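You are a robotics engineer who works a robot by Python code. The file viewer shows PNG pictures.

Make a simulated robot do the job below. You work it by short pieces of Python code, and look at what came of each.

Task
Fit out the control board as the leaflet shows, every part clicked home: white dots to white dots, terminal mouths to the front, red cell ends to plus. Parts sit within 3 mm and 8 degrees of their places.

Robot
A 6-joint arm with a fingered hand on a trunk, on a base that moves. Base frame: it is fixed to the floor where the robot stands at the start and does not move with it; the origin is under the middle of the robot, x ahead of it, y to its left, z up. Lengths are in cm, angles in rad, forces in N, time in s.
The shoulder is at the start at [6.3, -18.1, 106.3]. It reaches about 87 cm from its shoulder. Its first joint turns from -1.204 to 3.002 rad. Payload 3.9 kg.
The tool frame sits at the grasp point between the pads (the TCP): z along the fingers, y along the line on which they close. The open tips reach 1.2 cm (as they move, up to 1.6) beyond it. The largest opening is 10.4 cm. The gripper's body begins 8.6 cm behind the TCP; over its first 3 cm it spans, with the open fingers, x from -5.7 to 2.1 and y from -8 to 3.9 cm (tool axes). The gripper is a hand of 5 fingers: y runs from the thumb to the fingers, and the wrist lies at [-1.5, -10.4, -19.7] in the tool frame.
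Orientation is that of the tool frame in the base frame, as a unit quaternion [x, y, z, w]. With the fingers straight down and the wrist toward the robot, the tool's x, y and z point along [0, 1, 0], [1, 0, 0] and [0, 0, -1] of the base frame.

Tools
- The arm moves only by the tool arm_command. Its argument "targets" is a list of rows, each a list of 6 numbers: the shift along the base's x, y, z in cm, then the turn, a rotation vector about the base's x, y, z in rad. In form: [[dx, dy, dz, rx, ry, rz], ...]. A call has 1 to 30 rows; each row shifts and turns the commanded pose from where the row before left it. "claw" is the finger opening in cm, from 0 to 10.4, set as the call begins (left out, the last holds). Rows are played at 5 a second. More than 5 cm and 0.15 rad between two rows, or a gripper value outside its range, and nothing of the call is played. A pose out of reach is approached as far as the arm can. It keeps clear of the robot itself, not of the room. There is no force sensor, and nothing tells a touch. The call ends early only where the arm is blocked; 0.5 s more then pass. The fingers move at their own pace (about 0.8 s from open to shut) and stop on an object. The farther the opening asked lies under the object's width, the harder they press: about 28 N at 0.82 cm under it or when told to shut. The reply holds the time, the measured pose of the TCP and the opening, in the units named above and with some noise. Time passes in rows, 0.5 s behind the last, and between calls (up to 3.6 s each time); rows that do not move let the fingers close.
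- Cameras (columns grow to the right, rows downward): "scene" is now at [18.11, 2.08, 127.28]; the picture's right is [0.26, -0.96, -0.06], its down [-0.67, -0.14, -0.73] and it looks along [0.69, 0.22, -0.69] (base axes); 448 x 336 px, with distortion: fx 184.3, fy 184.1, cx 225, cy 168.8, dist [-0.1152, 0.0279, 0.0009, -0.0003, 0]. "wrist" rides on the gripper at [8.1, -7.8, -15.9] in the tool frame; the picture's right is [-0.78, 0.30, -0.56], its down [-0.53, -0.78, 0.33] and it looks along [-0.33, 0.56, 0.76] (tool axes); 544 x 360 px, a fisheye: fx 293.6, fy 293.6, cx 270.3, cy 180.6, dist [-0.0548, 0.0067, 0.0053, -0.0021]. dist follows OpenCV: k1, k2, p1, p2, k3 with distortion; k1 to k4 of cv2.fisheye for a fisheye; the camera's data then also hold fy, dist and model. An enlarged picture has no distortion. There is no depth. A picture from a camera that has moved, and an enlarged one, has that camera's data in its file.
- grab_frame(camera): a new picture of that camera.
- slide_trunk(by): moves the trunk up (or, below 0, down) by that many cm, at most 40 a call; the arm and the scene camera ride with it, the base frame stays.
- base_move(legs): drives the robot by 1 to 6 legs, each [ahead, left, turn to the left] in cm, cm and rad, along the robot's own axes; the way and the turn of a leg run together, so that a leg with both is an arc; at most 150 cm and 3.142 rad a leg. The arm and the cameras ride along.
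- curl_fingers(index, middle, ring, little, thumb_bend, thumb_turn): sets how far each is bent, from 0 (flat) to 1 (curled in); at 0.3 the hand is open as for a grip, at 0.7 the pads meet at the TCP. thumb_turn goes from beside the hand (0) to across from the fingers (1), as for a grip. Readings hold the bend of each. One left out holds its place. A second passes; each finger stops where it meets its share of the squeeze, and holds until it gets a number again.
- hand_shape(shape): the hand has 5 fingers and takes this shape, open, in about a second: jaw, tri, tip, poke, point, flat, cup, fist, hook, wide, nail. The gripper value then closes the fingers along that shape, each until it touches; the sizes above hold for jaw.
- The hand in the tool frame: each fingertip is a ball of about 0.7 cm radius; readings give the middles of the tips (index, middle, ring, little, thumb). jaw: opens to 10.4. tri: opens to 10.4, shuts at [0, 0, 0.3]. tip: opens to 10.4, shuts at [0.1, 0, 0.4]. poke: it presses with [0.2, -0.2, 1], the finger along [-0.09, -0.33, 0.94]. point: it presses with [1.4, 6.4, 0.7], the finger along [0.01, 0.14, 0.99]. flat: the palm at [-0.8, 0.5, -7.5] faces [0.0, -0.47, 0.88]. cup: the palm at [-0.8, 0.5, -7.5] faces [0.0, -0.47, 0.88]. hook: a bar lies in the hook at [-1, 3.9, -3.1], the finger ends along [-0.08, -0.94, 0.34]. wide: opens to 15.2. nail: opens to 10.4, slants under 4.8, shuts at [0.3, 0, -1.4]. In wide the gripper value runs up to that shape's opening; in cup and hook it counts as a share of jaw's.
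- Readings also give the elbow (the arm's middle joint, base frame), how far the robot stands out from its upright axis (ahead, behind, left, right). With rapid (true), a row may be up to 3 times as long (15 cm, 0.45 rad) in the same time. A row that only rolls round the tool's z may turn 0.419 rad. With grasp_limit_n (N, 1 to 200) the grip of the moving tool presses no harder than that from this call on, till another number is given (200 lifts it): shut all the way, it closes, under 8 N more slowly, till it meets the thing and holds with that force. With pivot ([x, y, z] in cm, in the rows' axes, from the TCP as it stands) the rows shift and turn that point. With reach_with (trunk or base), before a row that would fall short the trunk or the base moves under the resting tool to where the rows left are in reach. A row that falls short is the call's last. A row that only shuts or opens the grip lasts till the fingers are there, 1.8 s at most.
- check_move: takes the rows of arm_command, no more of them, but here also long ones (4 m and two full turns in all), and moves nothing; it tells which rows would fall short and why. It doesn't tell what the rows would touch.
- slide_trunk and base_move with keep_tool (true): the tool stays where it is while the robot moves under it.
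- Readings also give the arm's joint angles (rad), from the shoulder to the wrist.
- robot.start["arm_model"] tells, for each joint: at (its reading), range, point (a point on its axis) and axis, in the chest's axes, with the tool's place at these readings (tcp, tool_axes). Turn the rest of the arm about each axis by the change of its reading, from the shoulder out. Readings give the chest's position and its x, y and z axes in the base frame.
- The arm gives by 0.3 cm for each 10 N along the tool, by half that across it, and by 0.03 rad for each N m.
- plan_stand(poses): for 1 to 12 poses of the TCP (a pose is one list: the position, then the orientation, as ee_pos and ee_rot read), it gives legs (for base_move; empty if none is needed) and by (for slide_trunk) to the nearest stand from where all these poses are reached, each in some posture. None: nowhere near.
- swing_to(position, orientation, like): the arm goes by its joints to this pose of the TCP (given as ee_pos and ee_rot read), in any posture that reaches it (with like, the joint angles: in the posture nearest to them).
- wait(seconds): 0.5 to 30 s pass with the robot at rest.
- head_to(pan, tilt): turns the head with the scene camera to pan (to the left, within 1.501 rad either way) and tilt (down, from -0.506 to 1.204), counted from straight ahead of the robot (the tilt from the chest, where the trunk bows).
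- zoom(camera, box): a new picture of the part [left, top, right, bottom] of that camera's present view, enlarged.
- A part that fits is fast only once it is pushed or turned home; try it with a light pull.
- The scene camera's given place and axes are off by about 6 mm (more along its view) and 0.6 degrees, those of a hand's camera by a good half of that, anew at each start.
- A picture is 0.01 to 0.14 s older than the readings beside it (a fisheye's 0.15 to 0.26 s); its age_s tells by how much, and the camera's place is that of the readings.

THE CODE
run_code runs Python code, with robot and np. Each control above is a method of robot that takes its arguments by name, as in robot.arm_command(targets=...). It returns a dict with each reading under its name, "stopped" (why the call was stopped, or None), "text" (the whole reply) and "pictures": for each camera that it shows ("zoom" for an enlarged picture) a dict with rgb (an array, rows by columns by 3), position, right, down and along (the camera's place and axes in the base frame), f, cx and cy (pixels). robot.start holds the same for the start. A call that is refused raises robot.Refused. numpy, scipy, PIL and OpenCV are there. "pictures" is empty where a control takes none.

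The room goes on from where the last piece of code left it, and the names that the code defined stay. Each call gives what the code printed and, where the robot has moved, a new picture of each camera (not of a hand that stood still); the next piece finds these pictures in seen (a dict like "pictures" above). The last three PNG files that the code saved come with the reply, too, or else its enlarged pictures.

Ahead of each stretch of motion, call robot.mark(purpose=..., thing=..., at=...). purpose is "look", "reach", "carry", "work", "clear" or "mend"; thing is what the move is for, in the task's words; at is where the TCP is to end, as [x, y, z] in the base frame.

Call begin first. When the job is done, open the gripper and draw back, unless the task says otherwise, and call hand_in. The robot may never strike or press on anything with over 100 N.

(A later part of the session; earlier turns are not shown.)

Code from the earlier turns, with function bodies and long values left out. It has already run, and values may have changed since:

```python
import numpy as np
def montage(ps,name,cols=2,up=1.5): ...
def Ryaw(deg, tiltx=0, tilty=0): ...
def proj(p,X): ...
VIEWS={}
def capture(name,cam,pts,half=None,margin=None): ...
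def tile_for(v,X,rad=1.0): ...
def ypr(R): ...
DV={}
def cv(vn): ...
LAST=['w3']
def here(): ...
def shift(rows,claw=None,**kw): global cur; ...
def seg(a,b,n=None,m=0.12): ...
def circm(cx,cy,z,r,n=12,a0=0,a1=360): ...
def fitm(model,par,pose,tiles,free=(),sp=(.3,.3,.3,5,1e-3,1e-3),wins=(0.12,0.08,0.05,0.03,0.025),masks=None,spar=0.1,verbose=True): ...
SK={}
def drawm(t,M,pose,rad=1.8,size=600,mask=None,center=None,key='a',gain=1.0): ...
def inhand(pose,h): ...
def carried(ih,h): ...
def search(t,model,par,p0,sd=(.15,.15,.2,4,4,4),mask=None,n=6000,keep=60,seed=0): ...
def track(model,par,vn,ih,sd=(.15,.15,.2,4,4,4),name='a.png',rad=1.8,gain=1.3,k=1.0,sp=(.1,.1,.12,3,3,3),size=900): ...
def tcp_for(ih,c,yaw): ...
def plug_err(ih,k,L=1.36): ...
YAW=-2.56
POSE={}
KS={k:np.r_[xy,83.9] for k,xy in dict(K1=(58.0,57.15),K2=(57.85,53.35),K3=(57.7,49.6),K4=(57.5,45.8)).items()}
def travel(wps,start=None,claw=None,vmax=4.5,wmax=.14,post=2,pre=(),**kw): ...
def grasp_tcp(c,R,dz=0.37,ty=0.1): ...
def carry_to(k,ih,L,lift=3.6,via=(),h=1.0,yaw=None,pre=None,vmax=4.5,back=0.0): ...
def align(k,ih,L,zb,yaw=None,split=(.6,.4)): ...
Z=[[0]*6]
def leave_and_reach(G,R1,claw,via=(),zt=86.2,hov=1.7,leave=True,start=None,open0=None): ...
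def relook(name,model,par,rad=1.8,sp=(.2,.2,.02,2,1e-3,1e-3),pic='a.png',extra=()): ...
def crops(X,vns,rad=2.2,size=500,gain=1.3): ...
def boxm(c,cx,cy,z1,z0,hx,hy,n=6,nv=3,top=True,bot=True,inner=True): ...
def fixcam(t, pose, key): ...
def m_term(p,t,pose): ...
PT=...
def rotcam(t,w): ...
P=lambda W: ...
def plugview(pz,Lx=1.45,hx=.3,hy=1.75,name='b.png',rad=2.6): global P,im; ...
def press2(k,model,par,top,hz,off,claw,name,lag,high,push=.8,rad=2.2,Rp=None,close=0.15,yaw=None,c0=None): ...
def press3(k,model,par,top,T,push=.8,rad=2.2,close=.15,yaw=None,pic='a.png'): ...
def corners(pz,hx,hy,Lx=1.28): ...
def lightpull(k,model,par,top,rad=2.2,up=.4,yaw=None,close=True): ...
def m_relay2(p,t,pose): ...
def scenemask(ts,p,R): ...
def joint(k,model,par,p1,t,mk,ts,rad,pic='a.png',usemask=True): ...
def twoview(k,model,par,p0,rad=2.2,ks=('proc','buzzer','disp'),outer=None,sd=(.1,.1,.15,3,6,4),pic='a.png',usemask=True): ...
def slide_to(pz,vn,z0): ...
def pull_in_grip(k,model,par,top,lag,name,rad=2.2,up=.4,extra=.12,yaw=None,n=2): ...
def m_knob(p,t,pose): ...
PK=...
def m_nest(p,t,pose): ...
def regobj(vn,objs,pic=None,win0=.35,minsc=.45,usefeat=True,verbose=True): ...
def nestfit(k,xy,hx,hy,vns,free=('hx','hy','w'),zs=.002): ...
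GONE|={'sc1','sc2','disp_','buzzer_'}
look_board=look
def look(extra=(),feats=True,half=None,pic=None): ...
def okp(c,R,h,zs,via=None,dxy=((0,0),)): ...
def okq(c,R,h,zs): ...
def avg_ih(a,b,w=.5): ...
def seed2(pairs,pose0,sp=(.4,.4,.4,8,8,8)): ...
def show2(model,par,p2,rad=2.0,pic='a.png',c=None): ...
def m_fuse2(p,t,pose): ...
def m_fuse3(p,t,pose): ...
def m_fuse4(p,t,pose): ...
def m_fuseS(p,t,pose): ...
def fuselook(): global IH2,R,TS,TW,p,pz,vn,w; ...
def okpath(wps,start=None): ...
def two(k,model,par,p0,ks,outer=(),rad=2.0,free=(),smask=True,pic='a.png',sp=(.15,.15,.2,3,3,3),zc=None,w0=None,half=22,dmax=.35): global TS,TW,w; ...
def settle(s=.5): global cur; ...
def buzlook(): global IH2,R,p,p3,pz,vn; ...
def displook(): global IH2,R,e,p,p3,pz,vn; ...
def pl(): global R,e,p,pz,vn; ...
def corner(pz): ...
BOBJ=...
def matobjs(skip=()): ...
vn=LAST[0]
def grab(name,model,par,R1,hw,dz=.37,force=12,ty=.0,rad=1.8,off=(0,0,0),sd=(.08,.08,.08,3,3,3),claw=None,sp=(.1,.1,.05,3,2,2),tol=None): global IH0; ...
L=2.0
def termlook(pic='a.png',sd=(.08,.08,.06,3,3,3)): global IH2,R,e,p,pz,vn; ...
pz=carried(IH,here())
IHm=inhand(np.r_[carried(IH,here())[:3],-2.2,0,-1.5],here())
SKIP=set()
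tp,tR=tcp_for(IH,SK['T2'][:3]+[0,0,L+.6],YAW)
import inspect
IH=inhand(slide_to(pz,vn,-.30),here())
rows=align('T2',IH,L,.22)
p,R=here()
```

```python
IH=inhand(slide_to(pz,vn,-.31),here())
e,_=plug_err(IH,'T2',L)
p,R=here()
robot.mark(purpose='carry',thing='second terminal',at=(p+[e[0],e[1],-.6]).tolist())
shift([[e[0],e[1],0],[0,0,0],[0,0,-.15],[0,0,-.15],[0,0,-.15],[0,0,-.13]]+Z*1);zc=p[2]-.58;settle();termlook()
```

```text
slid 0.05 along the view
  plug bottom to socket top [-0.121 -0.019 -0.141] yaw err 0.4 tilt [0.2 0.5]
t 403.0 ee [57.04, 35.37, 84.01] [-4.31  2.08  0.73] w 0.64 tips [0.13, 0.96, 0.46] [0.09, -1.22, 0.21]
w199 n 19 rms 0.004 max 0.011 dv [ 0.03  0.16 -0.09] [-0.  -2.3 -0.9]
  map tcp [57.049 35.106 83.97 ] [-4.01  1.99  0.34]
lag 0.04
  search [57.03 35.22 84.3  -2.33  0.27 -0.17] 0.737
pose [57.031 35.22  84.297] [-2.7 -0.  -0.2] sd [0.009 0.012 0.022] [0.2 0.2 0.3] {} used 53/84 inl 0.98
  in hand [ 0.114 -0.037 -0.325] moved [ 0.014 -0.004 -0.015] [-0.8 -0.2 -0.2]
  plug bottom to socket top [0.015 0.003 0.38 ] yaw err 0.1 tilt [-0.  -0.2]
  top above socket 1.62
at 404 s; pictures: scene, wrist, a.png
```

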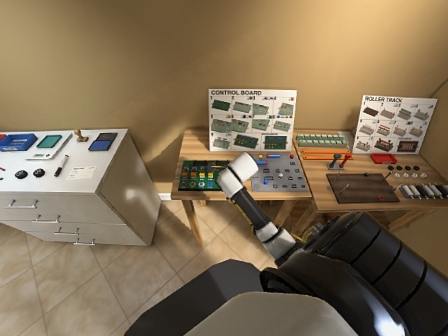

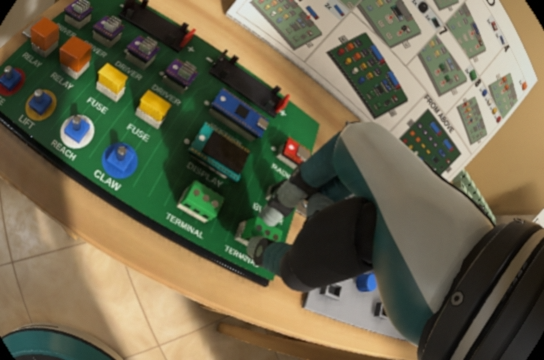

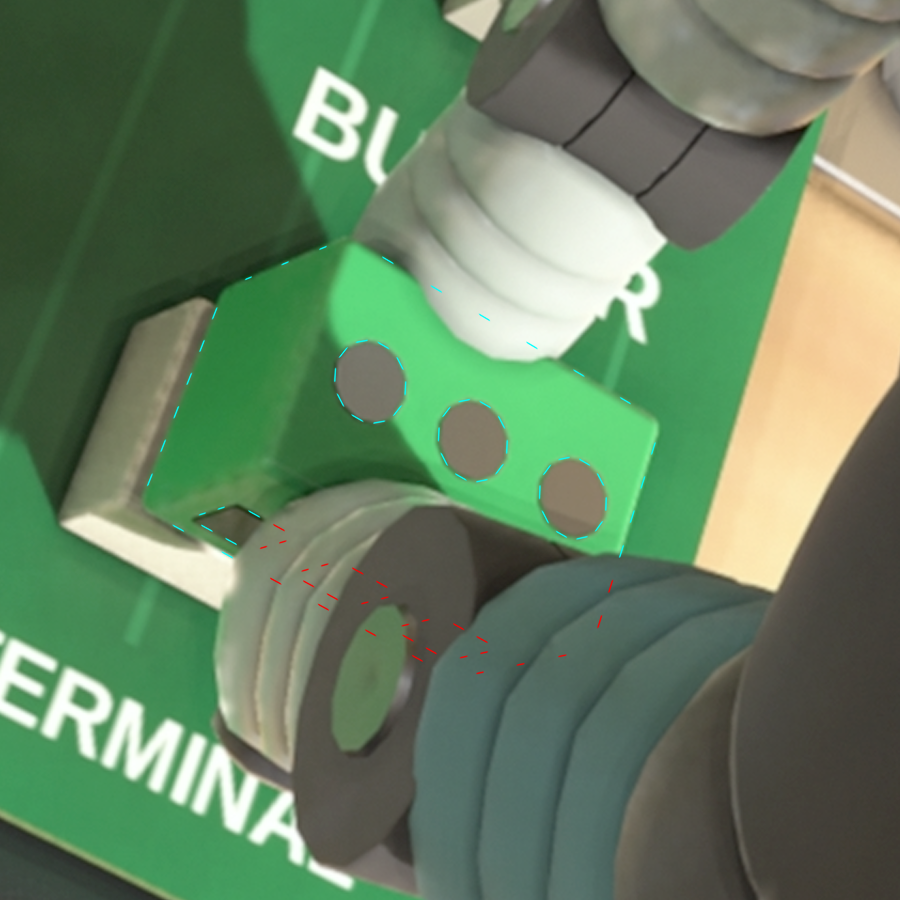

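```python
p,R=here()
robot.mark(purpose='work',thing='second terminal',at=(p+[0,0,-.2]).tolist())
shift([[0,0,-.2],[0,0,-.2],[0,0,-.2],[0,0,-.2],[0,0,-.15]]+Z*1);zc-=.95;settle();termlook()
```

```text
t 404.8 ee [57.19, 35.42, 83.8] [-4.15  1.67  0.95] w 0.64 tips [0.13, 0.96, 0.46] [0.1, -1.33, 0.15]
w200 n 18 rms 0.004 max 0.015 dv [ 0.03  0.06 -0.  ] [ 0.5 -1.8  1.2]
  map tcp [57.096 35.109 83.684] [-3.98  1.55  0.49]
lag 0.71
  search [57.08 35.2  84.04 -2.99  0.3  -0.24] 0.728
pose [57.058 35.224 84.082] [-2.9  0.1 -0.6] sd [0.009 0.011 0.021] [0.2 0.2 0.3] {} used 54/84 inl 0.93
  in hand [ 0.115 -0.057 -0.395] moved [ 0.016 -0.024 -0.085] [-0.8 -0.2  0.1]
  plug bottom to socket top [-0.027 -0.005  0.595] yaw err 0.4 tilt [ 0.1 -0.6]
  top above socket 1.40
at 405 s; pictures: scene, wrist, a.png
```

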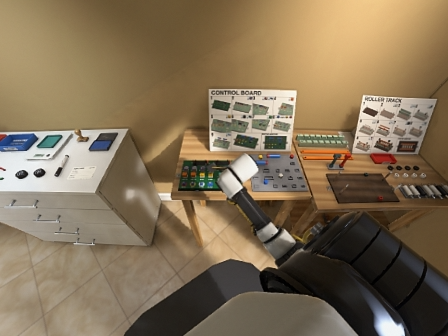

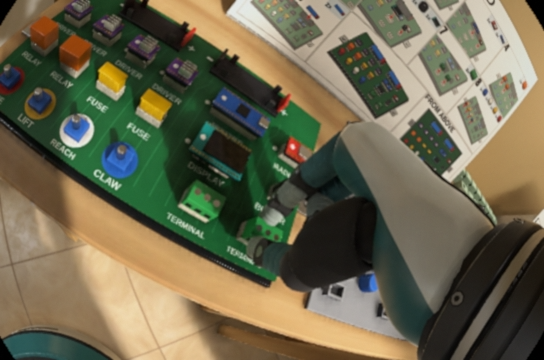

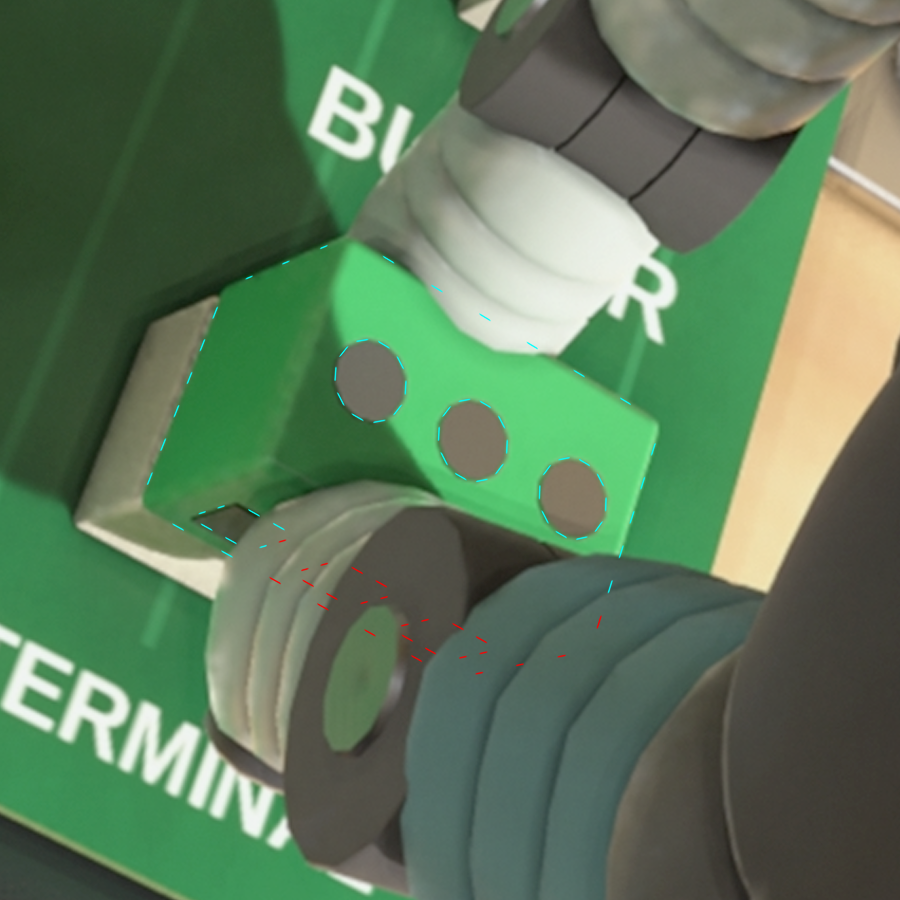

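```python
pz=pull_in_grip('T2',m_term,PT,1.40,.71,'second terminal',extra=.12,up=.42)
```

```text
t 406.2 ee [57.2, 35.41, 83.82] [-4.31  1.84  0.8 ] w 0.64 tips [0.13, 0.96, 0.46] [0.16, -1.33, 0.26]
t 408.0 ee [57.08, 35.54, 84.04] [-4.31  2.33  0.66] w 0.91 tips [0.08, 1.06, 0.43] [0.1, -1.44, 0.33]
w201 n 18 rms 0.004 max 0.013 dv [ 0.07  0.14 -0.01] [ 0.1 -0.3  1.6]
  map tcp [57.061 35.109 83.996] [-4.02  2.08  0.32]
  hand rose 0.31
pose [57.052 35.222 84.085] [-3.1  0.1 -0.7] sd [0.003 0.004 0.008] [0.2 0.2 0.3] {} used 57/84 inl 0.88
  T2 top above socket 1.408  (score 0.79)
at 408 s; pictures: scene, wrist, c.png
```

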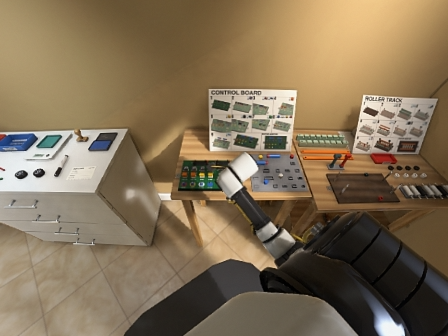

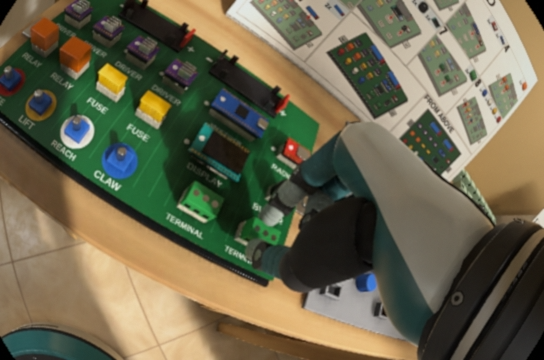

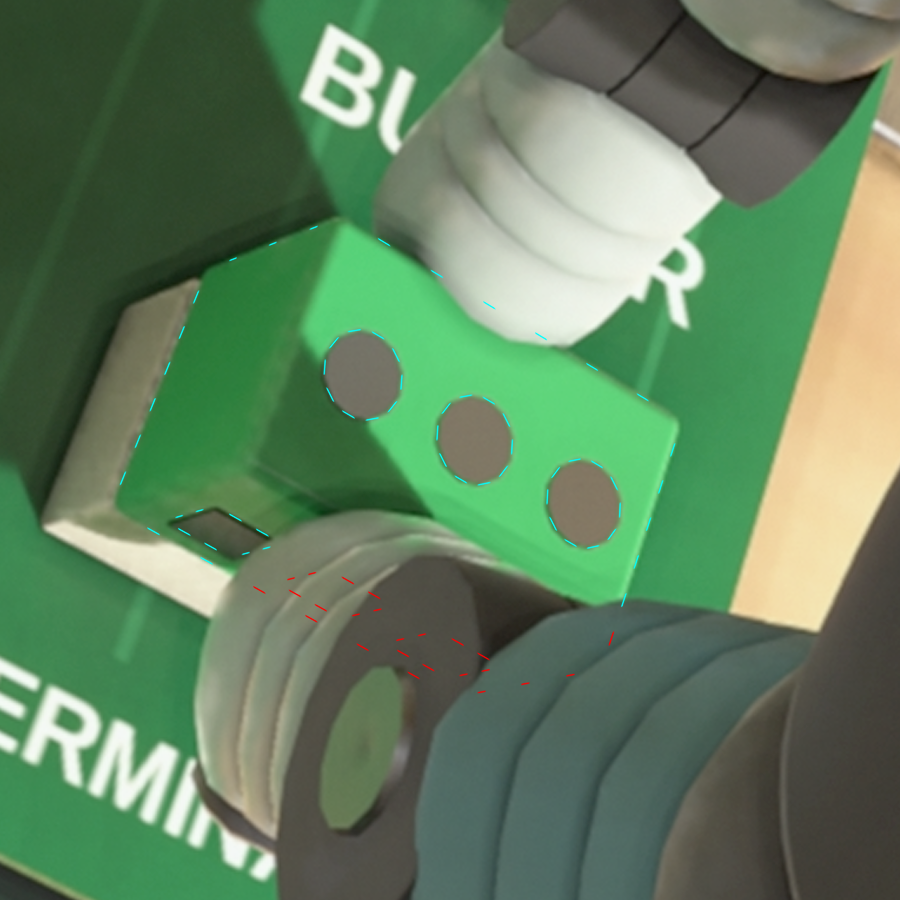

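```python
BOBJ.pop('sT2',None)
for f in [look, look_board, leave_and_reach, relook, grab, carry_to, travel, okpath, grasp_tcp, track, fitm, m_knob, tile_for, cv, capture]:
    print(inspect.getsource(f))
print(PK, KS, BOBJ.keys(), GONE, SKIP)
```

```text
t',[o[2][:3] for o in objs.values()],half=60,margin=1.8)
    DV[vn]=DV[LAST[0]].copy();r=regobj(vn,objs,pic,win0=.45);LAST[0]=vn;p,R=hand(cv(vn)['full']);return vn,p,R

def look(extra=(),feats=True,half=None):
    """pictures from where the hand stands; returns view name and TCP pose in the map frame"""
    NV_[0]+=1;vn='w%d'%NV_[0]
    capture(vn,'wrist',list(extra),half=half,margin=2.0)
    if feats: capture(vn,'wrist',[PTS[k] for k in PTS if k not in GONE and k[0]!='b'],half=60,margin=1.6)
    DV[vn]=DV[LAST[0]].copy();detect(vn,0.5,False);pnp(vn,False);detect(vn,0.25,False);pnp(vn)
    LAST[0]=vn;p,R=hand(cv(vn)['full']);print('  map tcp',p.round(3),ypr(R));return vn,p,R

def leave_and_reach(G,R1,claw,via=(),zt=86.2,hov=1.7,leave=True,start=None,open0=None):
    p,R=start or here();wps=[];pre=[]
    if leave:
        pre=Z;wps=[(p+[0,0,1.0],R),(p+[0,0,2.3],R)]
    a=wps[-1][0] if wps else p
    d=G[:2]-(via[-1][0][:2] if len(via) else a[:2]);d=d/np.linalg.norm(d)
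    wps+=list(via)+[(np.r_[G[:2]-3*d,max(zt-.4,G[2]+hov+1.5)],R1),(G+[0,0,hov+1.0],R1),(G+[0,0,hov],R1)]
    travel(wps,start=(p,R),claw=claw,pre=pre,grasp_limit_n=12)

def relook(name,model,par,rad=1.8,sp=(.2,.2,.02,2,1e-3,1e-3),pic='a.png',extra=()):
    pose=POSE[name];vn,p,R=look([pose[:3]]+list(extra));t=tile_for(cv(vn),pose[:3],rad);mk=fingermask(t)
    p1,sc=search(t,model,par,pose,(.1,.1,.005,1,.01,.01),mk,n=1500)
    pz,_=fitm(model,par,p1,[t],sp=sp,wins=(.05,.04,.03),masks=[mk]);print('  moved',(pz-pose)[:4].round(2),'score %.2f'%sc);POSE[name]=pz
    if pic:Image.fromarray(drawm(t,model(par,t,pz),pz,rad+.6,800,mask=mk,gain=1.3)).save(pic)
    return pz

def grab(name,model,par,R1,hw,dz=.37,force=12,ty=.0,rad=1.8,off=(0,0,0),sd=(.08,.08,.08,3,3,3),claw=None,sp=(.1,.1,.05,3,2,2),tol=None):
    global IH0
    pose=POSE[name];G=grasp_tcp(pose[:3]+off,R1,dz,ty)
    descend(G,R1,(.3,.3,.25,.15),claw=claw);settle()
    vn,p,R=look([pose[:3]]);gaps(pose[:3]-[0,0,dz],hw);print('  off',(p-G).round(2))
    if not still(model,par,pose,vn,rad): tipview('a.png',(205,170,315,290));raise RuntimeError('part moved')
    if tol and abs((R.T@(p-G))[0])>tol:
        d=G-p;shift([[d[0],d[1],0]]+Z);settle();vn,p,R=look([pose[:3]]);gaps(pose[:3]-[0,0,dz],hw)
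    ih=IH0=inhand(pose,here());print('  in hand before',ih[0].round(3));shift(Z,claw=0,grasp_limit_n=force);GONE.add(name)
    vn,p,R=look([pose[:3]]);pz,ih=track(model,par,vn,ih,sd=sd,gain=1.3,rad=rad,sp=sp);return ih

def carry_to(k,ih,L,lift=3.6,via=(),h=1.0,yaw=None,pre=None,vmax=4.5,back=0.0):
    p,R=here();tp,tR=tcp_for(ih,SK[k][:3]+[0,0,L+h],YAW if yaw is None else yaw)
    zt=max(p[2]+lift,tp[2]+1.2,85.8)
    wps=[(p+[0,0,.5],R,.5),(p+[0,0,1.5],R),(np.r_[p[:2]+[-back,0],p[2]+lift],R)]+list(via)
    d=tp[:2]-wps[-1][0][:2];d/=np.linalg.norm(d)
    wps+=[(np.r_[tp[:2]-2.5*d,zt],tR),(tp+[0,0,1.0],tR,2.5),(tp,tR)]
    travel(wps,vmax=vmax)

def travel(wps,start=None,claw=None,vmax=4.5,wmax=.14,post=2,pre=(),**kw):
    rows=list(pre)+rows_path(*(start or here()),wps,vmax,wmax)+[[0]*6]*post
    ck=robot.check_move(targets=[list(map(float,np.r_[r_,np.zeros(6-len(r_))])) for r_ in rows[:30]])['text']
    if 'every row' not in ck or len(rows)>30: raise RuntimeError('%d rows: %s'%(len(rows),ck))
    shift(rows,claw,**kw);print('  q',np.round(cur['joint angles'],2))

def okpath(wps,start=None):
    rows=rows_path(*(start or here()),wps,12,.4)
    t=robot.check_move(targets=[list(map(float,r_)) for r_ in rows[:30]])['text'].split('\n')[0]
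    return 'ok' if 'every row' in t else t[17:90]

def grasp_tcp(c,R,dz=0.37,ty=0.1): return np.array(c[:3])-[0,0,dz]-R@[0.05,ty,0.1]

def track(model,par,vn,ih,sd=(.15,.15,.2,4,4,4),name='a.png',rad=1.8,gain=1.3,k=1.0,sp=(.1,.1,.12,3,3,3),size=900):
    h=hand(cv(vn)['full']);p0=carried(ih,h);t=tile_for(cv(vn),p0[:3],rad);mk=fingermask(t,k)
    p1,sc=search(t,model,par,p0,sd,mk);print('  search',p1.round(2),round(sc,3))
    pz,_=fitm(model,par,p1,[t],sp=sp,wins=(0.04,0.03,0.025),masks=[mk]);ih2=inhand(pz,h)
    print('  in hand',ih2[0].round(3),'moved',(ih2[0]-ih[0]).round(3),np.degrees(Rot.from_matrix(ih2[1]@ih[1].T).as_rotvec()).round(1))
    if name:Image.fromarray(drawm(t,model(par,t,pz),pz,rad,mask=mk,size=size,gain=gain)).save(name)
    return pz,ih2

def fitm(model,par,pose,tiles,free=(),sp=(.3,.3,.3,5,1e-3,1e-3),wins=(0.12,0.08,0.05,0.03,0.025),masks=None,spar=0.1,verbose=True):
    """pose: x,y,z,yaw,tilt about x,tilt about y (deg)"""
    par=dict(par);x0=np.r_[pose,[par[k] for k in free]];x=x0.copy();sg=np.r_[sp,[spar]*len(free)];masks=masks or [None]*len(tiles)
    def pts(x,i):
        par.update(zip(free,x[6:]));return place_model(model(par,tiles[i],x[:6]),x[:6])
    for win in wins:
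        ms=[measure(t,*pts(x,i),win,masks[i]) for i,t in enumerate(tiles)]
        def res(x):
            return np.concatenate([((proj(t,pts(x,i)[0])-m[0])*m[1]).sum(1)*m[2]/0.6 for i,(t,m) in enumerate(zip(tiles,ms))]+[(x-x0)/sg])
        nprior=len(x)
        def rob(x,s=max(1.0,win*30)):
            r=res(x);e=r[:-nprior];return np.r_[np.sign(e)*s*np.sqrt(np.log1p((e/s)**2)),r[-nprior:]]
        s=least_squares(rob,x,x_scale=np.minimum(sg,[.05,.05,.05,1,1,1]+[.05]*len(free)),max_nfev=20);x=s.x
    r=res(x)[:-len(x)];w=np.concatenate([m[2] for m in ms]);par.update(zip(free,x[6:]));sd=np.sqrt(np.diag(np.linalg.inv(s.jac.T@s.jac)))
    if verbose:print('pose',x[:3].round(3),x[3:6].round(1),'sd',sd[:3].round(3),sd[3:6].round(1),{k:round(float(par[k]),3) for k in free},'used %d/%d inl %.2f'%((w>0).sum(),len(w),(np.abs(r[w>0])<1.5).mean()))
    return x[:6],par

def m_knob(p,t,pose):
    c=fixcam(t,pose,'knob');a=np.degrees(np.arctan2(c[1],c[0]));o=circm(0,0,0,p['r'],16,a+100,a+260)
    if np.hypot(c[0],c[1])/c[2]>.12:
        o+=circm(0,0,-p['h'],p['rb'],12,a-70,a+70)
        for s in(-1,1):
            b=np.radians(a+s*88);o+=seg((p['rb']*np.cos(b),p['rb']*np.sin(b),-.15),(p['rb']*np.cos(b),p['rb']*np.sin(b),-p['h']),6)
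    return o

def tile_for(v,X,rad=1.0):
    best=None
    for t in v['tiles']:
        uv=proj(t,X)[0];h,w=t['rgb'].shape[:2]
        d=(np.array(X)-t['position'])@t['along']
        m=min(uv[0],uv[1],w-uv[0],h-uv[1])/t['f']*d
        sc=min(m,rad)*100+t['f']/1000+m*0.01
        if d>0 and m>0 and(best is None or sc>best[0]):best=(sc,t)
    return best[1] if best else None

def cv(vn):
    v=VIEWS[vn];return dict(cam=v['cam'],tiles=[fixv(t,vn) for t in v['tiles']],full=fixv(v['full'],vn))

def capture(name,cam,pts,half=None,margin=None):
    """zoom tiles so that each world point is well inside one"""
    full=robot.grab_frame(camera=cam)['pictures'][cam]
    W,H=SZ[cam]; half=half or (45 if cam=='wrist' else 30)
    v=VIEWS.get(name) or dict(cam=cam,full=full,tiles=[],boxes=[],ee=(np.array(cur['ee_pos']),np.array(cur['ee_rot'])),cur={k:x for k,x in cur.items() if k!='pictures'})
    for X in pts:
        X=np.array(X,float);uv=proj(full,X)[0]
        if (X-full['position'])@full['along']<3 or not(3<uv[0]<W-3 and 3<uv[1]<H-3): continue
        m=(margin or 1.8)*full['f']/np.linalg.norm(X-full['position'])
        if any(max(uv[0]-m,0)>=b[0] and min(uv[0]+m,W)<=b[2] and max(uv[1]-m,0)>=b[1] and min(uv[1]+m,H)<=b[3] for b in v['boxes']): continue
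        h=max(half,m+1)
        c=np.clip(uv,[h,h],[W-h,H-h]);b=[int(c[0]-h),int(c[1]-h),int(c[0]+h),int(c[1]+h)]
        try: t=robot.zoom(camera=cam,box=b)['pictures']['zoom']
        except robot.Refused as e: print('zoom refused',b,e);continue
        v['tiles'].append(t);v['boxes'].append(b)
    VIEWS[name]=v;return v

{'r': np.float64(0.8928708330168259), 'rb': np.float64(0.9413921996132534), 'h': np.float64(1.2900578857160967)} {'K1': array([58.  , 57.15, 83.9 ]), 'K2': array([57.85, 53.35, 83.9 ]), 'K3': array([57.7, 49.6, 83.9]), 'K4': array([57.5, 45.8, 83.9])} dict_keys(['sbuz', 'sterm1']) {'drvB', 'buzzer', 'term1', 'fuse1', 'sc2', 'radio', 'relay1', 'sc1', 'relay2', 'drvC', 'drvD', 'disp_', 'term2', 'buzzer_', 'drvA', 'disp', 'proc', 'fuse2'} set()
at 408 s; pictures: none, as the robot has not moved
```

```python
vns=[v for v in VIEWS if VIEWS[v]['cam']=='wrist' and v in DV]
for k in KS:
    X=KS[k]-[0,0,.8];o=[]
    for v in vns:
        try:t=tile_for(cv(v),X,1.6)
        except Exception: continue
        if t is None: continue
        uv=proj(t,X)[0];h,w=t['rgb'].shape[:2];d=np.linalg.norm(X-t['position']);m=min(uv[0],uv[1],w-uv[0],h-uv[1])/t['f']*d
        if m>1.4:o.append((v,round(d,1),np.round(t['position']-X,0).tolist()))
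    print(k,len(o),sorted(o,key=lambda a:a[1])[:8])
```

```text
K1 124 [('w30', np.float64(11.5), [-1.0, 2.0, 11.0]), ('w31', np.float64(11.5), [-1.0, 2.0, 11.0]), ('w32', np.float64(11.8), [-1.0, 2.0, 12.0]), ('w29', np.float64(12.0), [-1.0, 2.0, 12.0]), ('w28', np.float64(12.4), [-0.0, 2.0, 12.0]), ('w27', np.float64(12.9), [-1.0, 2.0, 13.0]), ('w146', np.float64(14.6), [-5.0, 4.0, 13.0]), ('w145', np.float64(14.7), [-5.0, 4.0, 13.0])]
K2 132 [('w30', np.float64(12.7), [-0.0, 6.0, 11.0]), ('w31', np.float64(12.7), [-0.0, 6.0, 11.0]), ('w32', np.float64(13.0), [-0.0, 6.0, 12.0]), ('w29', np.float64(13.1), [-0.0, 6.0, 12.0]), ('w28', np.float64(13.5), [-0.0, 6.0, 12.0]), ('w27', np.float64(13.9), [-1.0, 6.0, 13.0]), ('w146', np.float64(15.9), [-5.0, 8.0, 13.0]), ('w57', np.float64(16.0), [-0.0, 5.0, 15.0])]
K3 131 [('w30', np.float64(14.8), [-0.0, 9.0, 11.0]), ('w31', np.float64(14.8), [-0.0, 9.0, 11.0]), ('w32', np.float64(15.0), [-0.0, 9.0, 12.0]), ('w29', np.float64(15.1), [-0.0, 9.0, 12.0]), ('w28', np.float64(15.4), [-0.0, 9.0, 12.0]), ('w27', np.float64(15.8), [-1.0, 9.0, 13.0]), ('w103', np.float64(16.5), [0.0, -1.0, 16.0]), ('w111', np.float64(16.8), [-5.0, -0.0, 16.0])]
K4 133 [('w78', np.float64(16.5), [-0.0, -3.0, 16.0]), ('w103', np.float64(16.6), [0.0, 3.0, 16.0]), ('w76', np.float64(17.1), [-0.0, -3.0, 17.0]), ('w72', np.float64(17.3), [0.0, -3.0, 17.0]), ('w73', np.float64(17.3), [0.0, -3.0, 17.0]), ('w75', np.float64(17.3), [-0.0, -3.0, 17.0]), ('w30', np.float64(17.5), [-0.0, 13.0, 11.0]), ('w31', np.float64(17.5), [-0.0, 13.0, 11.0])]
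at 408 s; pictures: none, as the robot has not moved
```

```python
montage(crops(KS['K1']-[0,0,.8],['w27','w146','w57','w103','w9','w15'],2.0,500),'a.png',3,1)
montage(crops(KS['K4']-[0,0,.8],['w78','w103','w30','w142','w175','w188'],2.0,500),'b.png',3,1)
o=[]
for n in ['kred','kyellow','kwhite','kblue']:
    o+=crops(POSE[n][:3]-[0,0,.6],['w33','w52','w113','w137','w193','w195','w16'],1.8,400)[:3]
montage(o,'c.png',3,1)
```

```text
at 408 s; pictures: a.png, b.png, c.png
```

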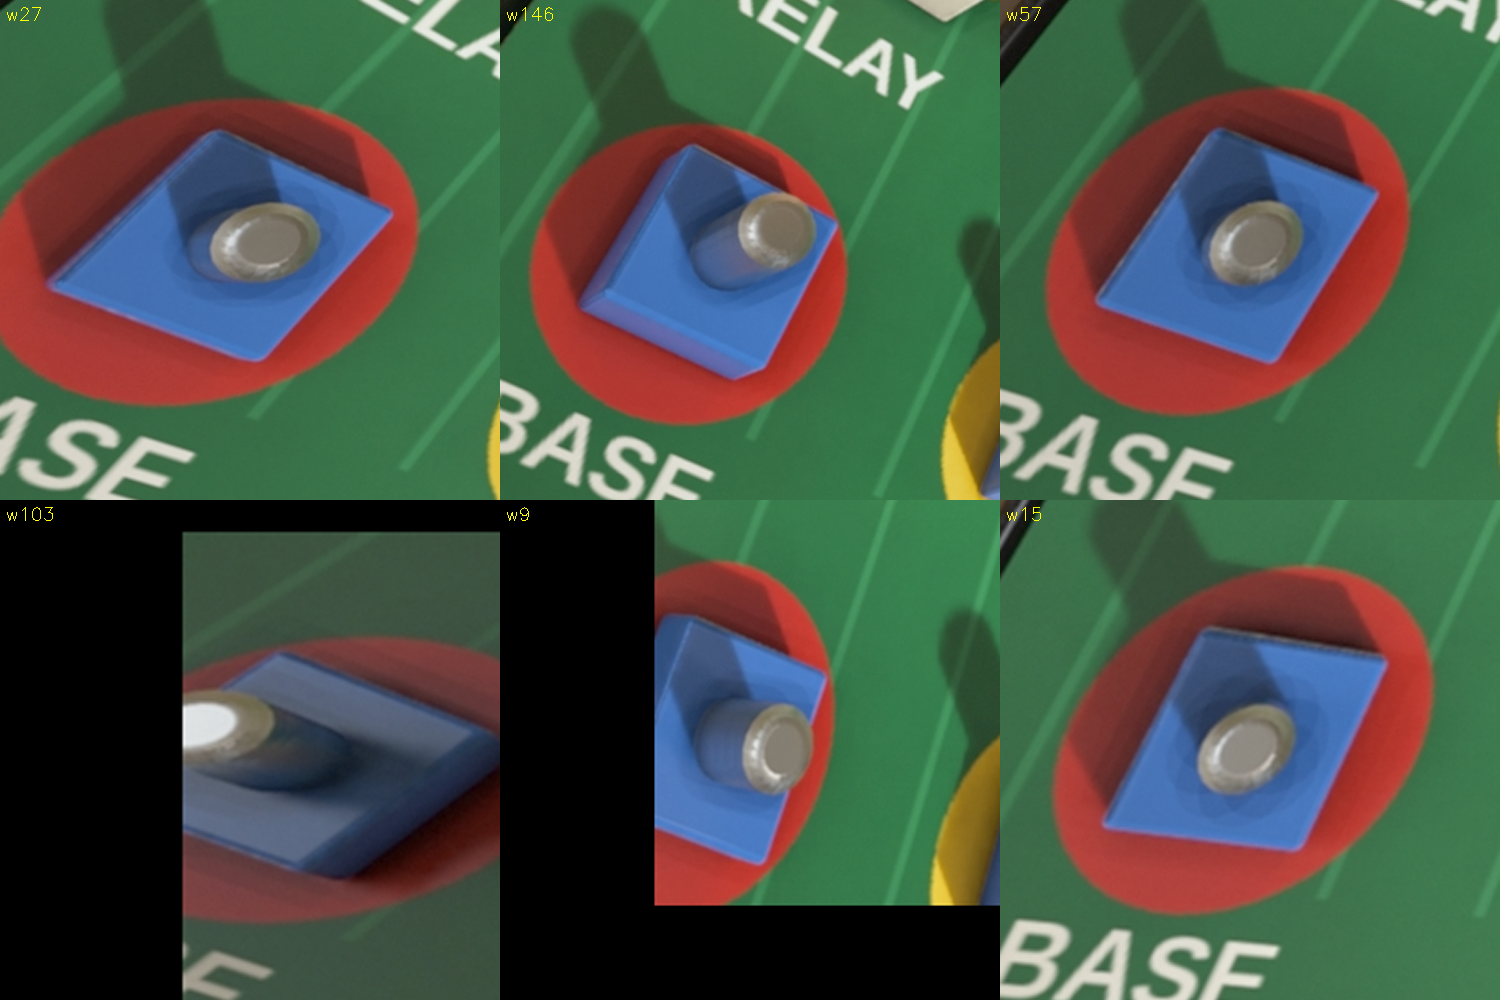

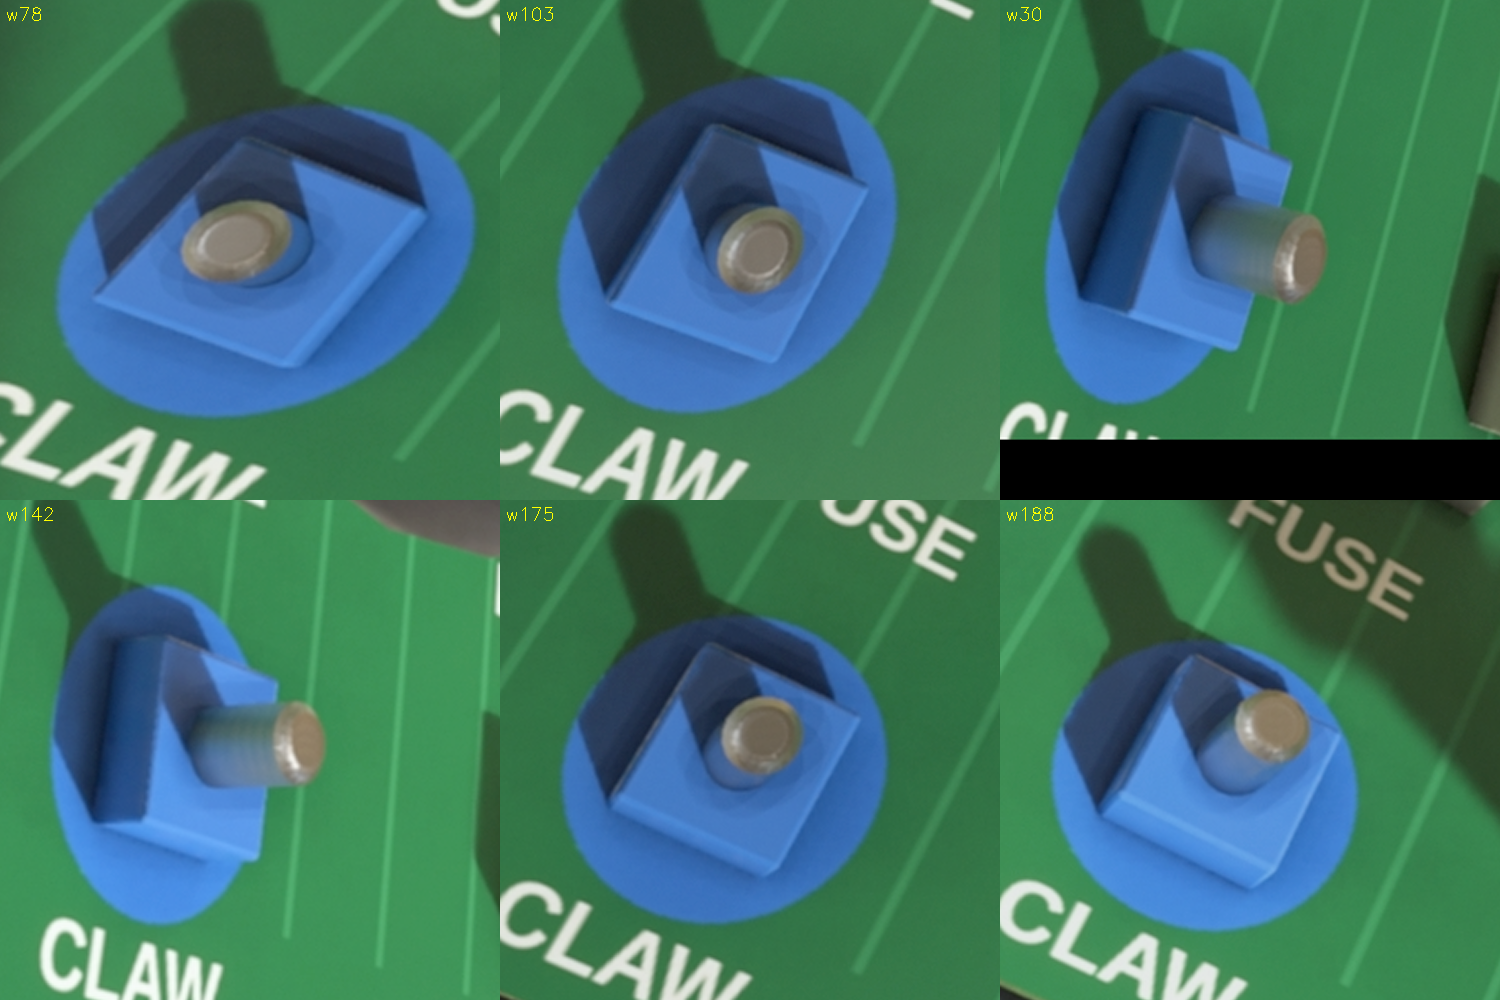

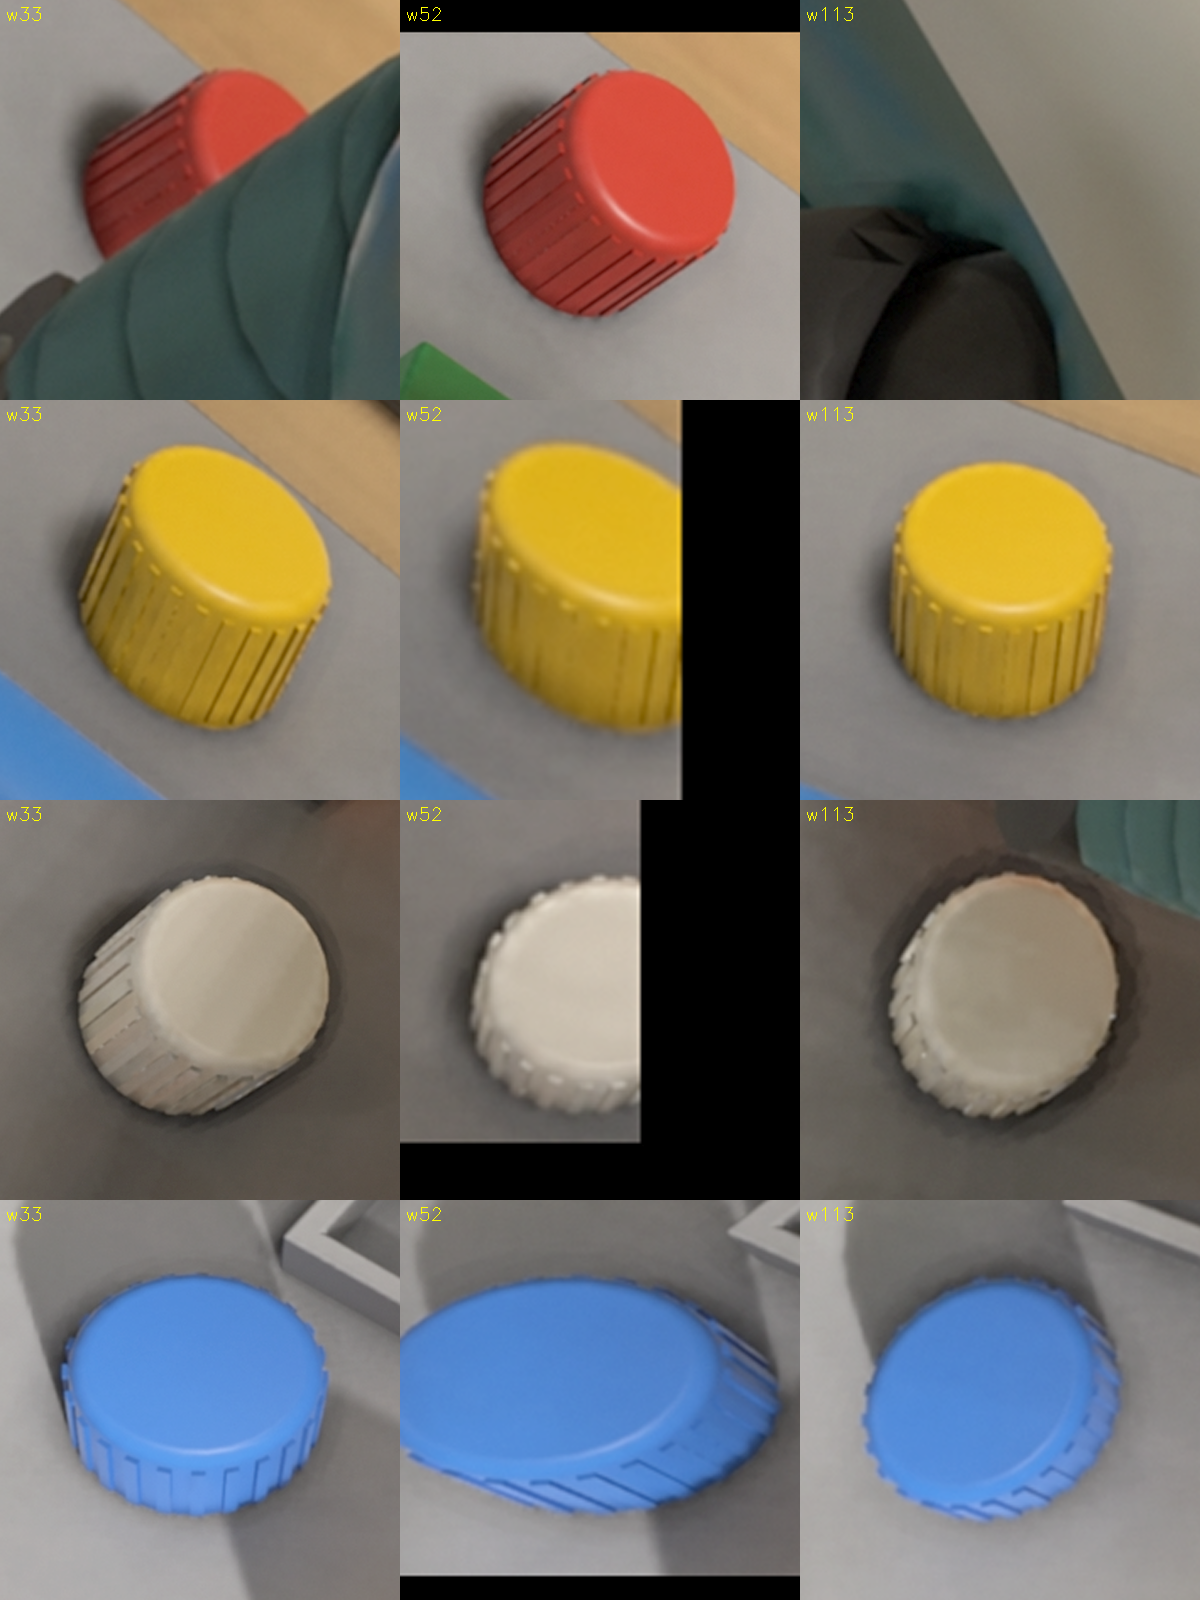

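```python
def m_shaft(p,t,pose):
    c=fixcam(t,pose,'shaft');a=np.degrees(np.arctan2(c[1],c[0]));o=circm(0,0,-.05,p['r']-.01,10,a+110,a+250)
    k=np.hypot(c[0],c[1])/c[2]
    if k>.3:
        for s in(-1,1):
            b=np.radians(a+s*89);o+=seg((p['r']*np.cos(b),p['r']*np.sin(b),-.12),(p['r']*np.cos(b),p['r']*np.sin(b),-p['hs']),5)
    if k<.15: o=circm(0,0,-.05,p['r']-.01,16)
    o+=boxm(c,0,0,-p['hs']-.02,-p['H'],p['hb'],p['hb'],n=5,nv=0,inner=False)
    o+=circm(0,0,-p['H'],p['rd'],20,a-110,a+110)
    return o
PSH=dict(r=.3,hs=1.1,H=1.75,hb=.75,rd=1.35)
X=np.r_[58.0,57.15,83.7,YAW,0,0]
tl=[tile_for(cv(v),X[:3]-[0,0,.8],1.6) for v in ['w27','w146','w57','w15','w197']]
montage([drawm(t,m_shaft(PSH,t,X),X,2.0,500,center=X[:3]-[0,0,1],gain=1.2) for t in tl],'a.png',3,1)
```

```text
at 408 s; pictures: a.png
```

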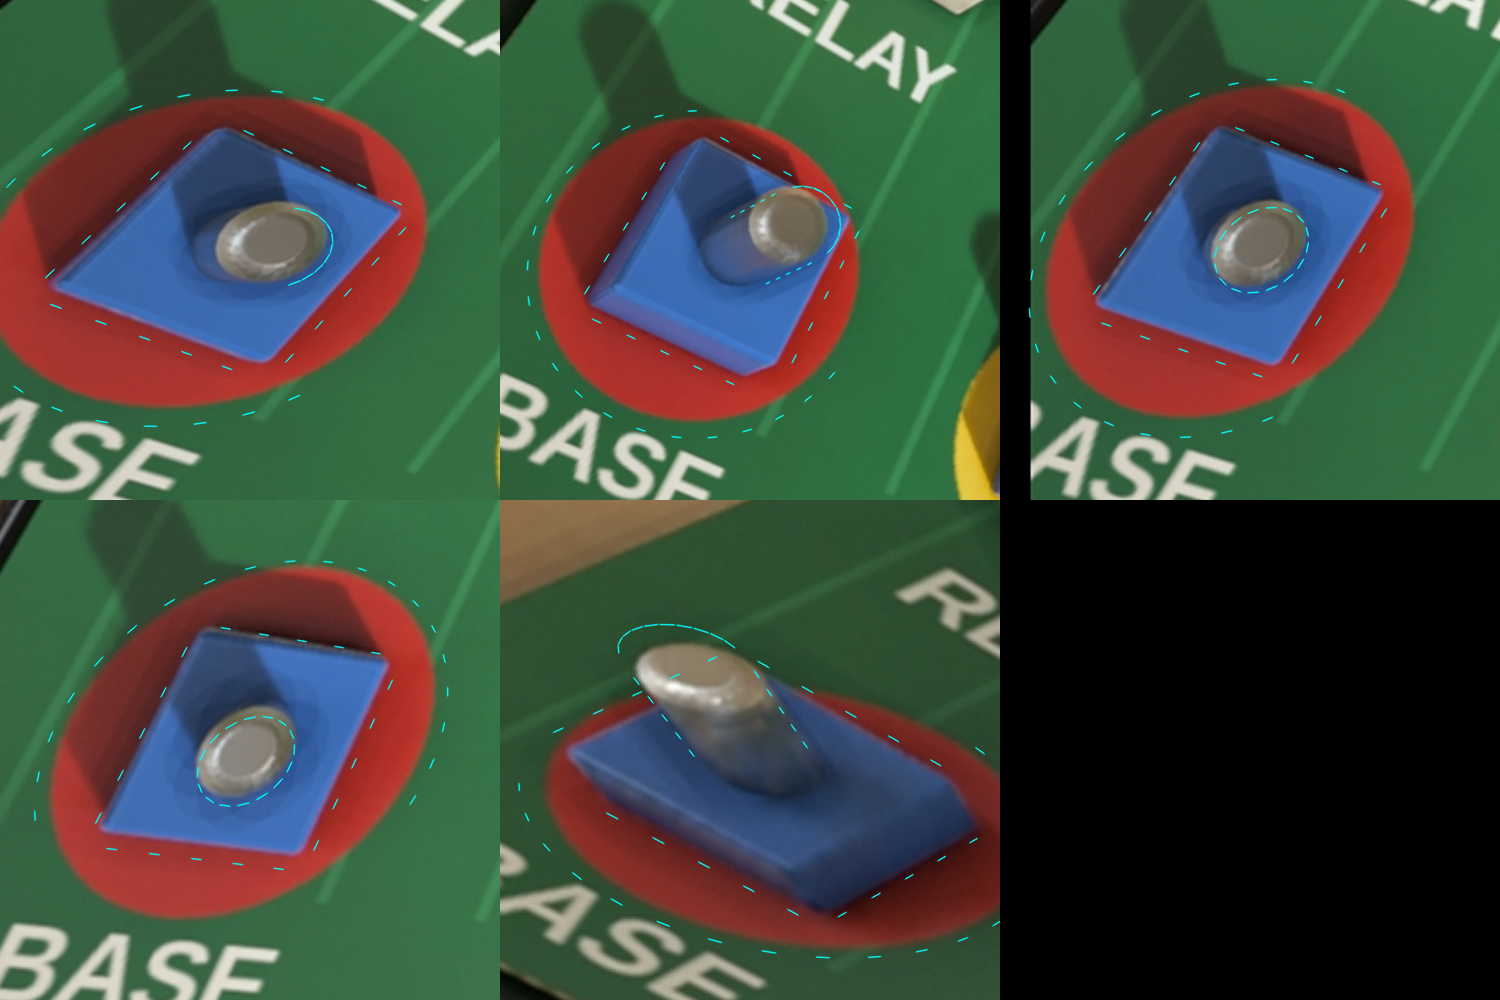

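```python
PSH=dict(r=.3,hs=1.0,H=1.6,hb=.70,rd=1.25)
def inside(v,X,rad):
    t=tile_for(cv(v),X,rad)
    if t is None: return None
    uv=proj(t,X)[0];h,w=t['rgb'].shape[:2];d=(X-t['position'])@t['along'];m=min(uv[0],uv[1],w-uv[0],h-uv[1])/t['f']*d
    return t if m>rad*.85 else None
VB=['w3','w9','w15','w27','w57','w59','w63','w68','w71','w82','w103','w107','w131','w142','w146','w175','w188','w197']
ims=[]
for k in KS:
    X=np.r_[KS[k][:2]+[.05,0],83.52,YAW,0,0]
    tl=[t for t in (inside(v,X[:3]-[0,0,.8],1.7) for v in VB) if t is not None]
    if k!='K1': X[:2]=search(tl[1],m_shaft,PSH,X,(.1,.1,.01,.1,.01,.01),n=1500)[0][:2]
    pz,par=fitm(m_shaft,PSH,X,tl,('r','hs','H','hb','rd'),sp=(.2,.2,.2,2,1e-3,1e-3),wins=(.09,.06,.04,.03),spar=.1)
    print(k,len(tl),'board z',pz[2]-par['H'])
    SK[k]=pz
    if k=='K1':PSH=par
    ims+=[drawm(t,m_shaft(par,t,pz),pz,2.0,400,center=pz[:3]-[0,0,1],gain=1.2) for t in (tl[1],tl[len(tl)//2],tl[-2],tl[-1])]
montage(ims,'a.png',4,1)
```

```text
pose [58.041 57.169 83.475] [-2.6 -0.  -0. ] sd [0.001 0.001 0.004] [0.1 0.  0. ] {'r': 0.305, 'hs': 0.984, 'H': 1.564, 'hb': 0.7, 'rd': 1.263} used 683/698 inl 0.95
K1 12 board z 81.9111461485131
pose [57.87  53.377 83.5  ] [-2.5 -0.  -0. ] sd [0.001 0.001 0.003] [0.1 0.  0. ] {'r': 0.296, 'hs': 1.002, 'H': 1.588, 'hb': 0.701, 'rd': 1.264} used 933/950 inl 0.94
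K2 16 board z 81.9114953522534
pose [57.701 49.592 83.487] [-2.2 -0.   0. ] sd [0.001 0.001 0.003] [0.1 0.  0. ] {'r': 0.3, 'hs': 0.999, 'H': 1.571, 'hb': 0.686, 'rd': 1.264} used 914/936 inl 0.93
K3 16 board z 81.91567016025331
pose [57.533 45.802 83.49 ] [-2.7 -0.  -0. ] sd [0.001 0.001 0.003] [0.1 0.  0. ] {'r': 0.3, 'hs': 0.98, 'H': 1.576, 'hb': 0.693, 'rd': 1.264} used 835/860 inl 0.90
K4 15 board z 81.91445191766954
at 408 s; pictures: a.png
```

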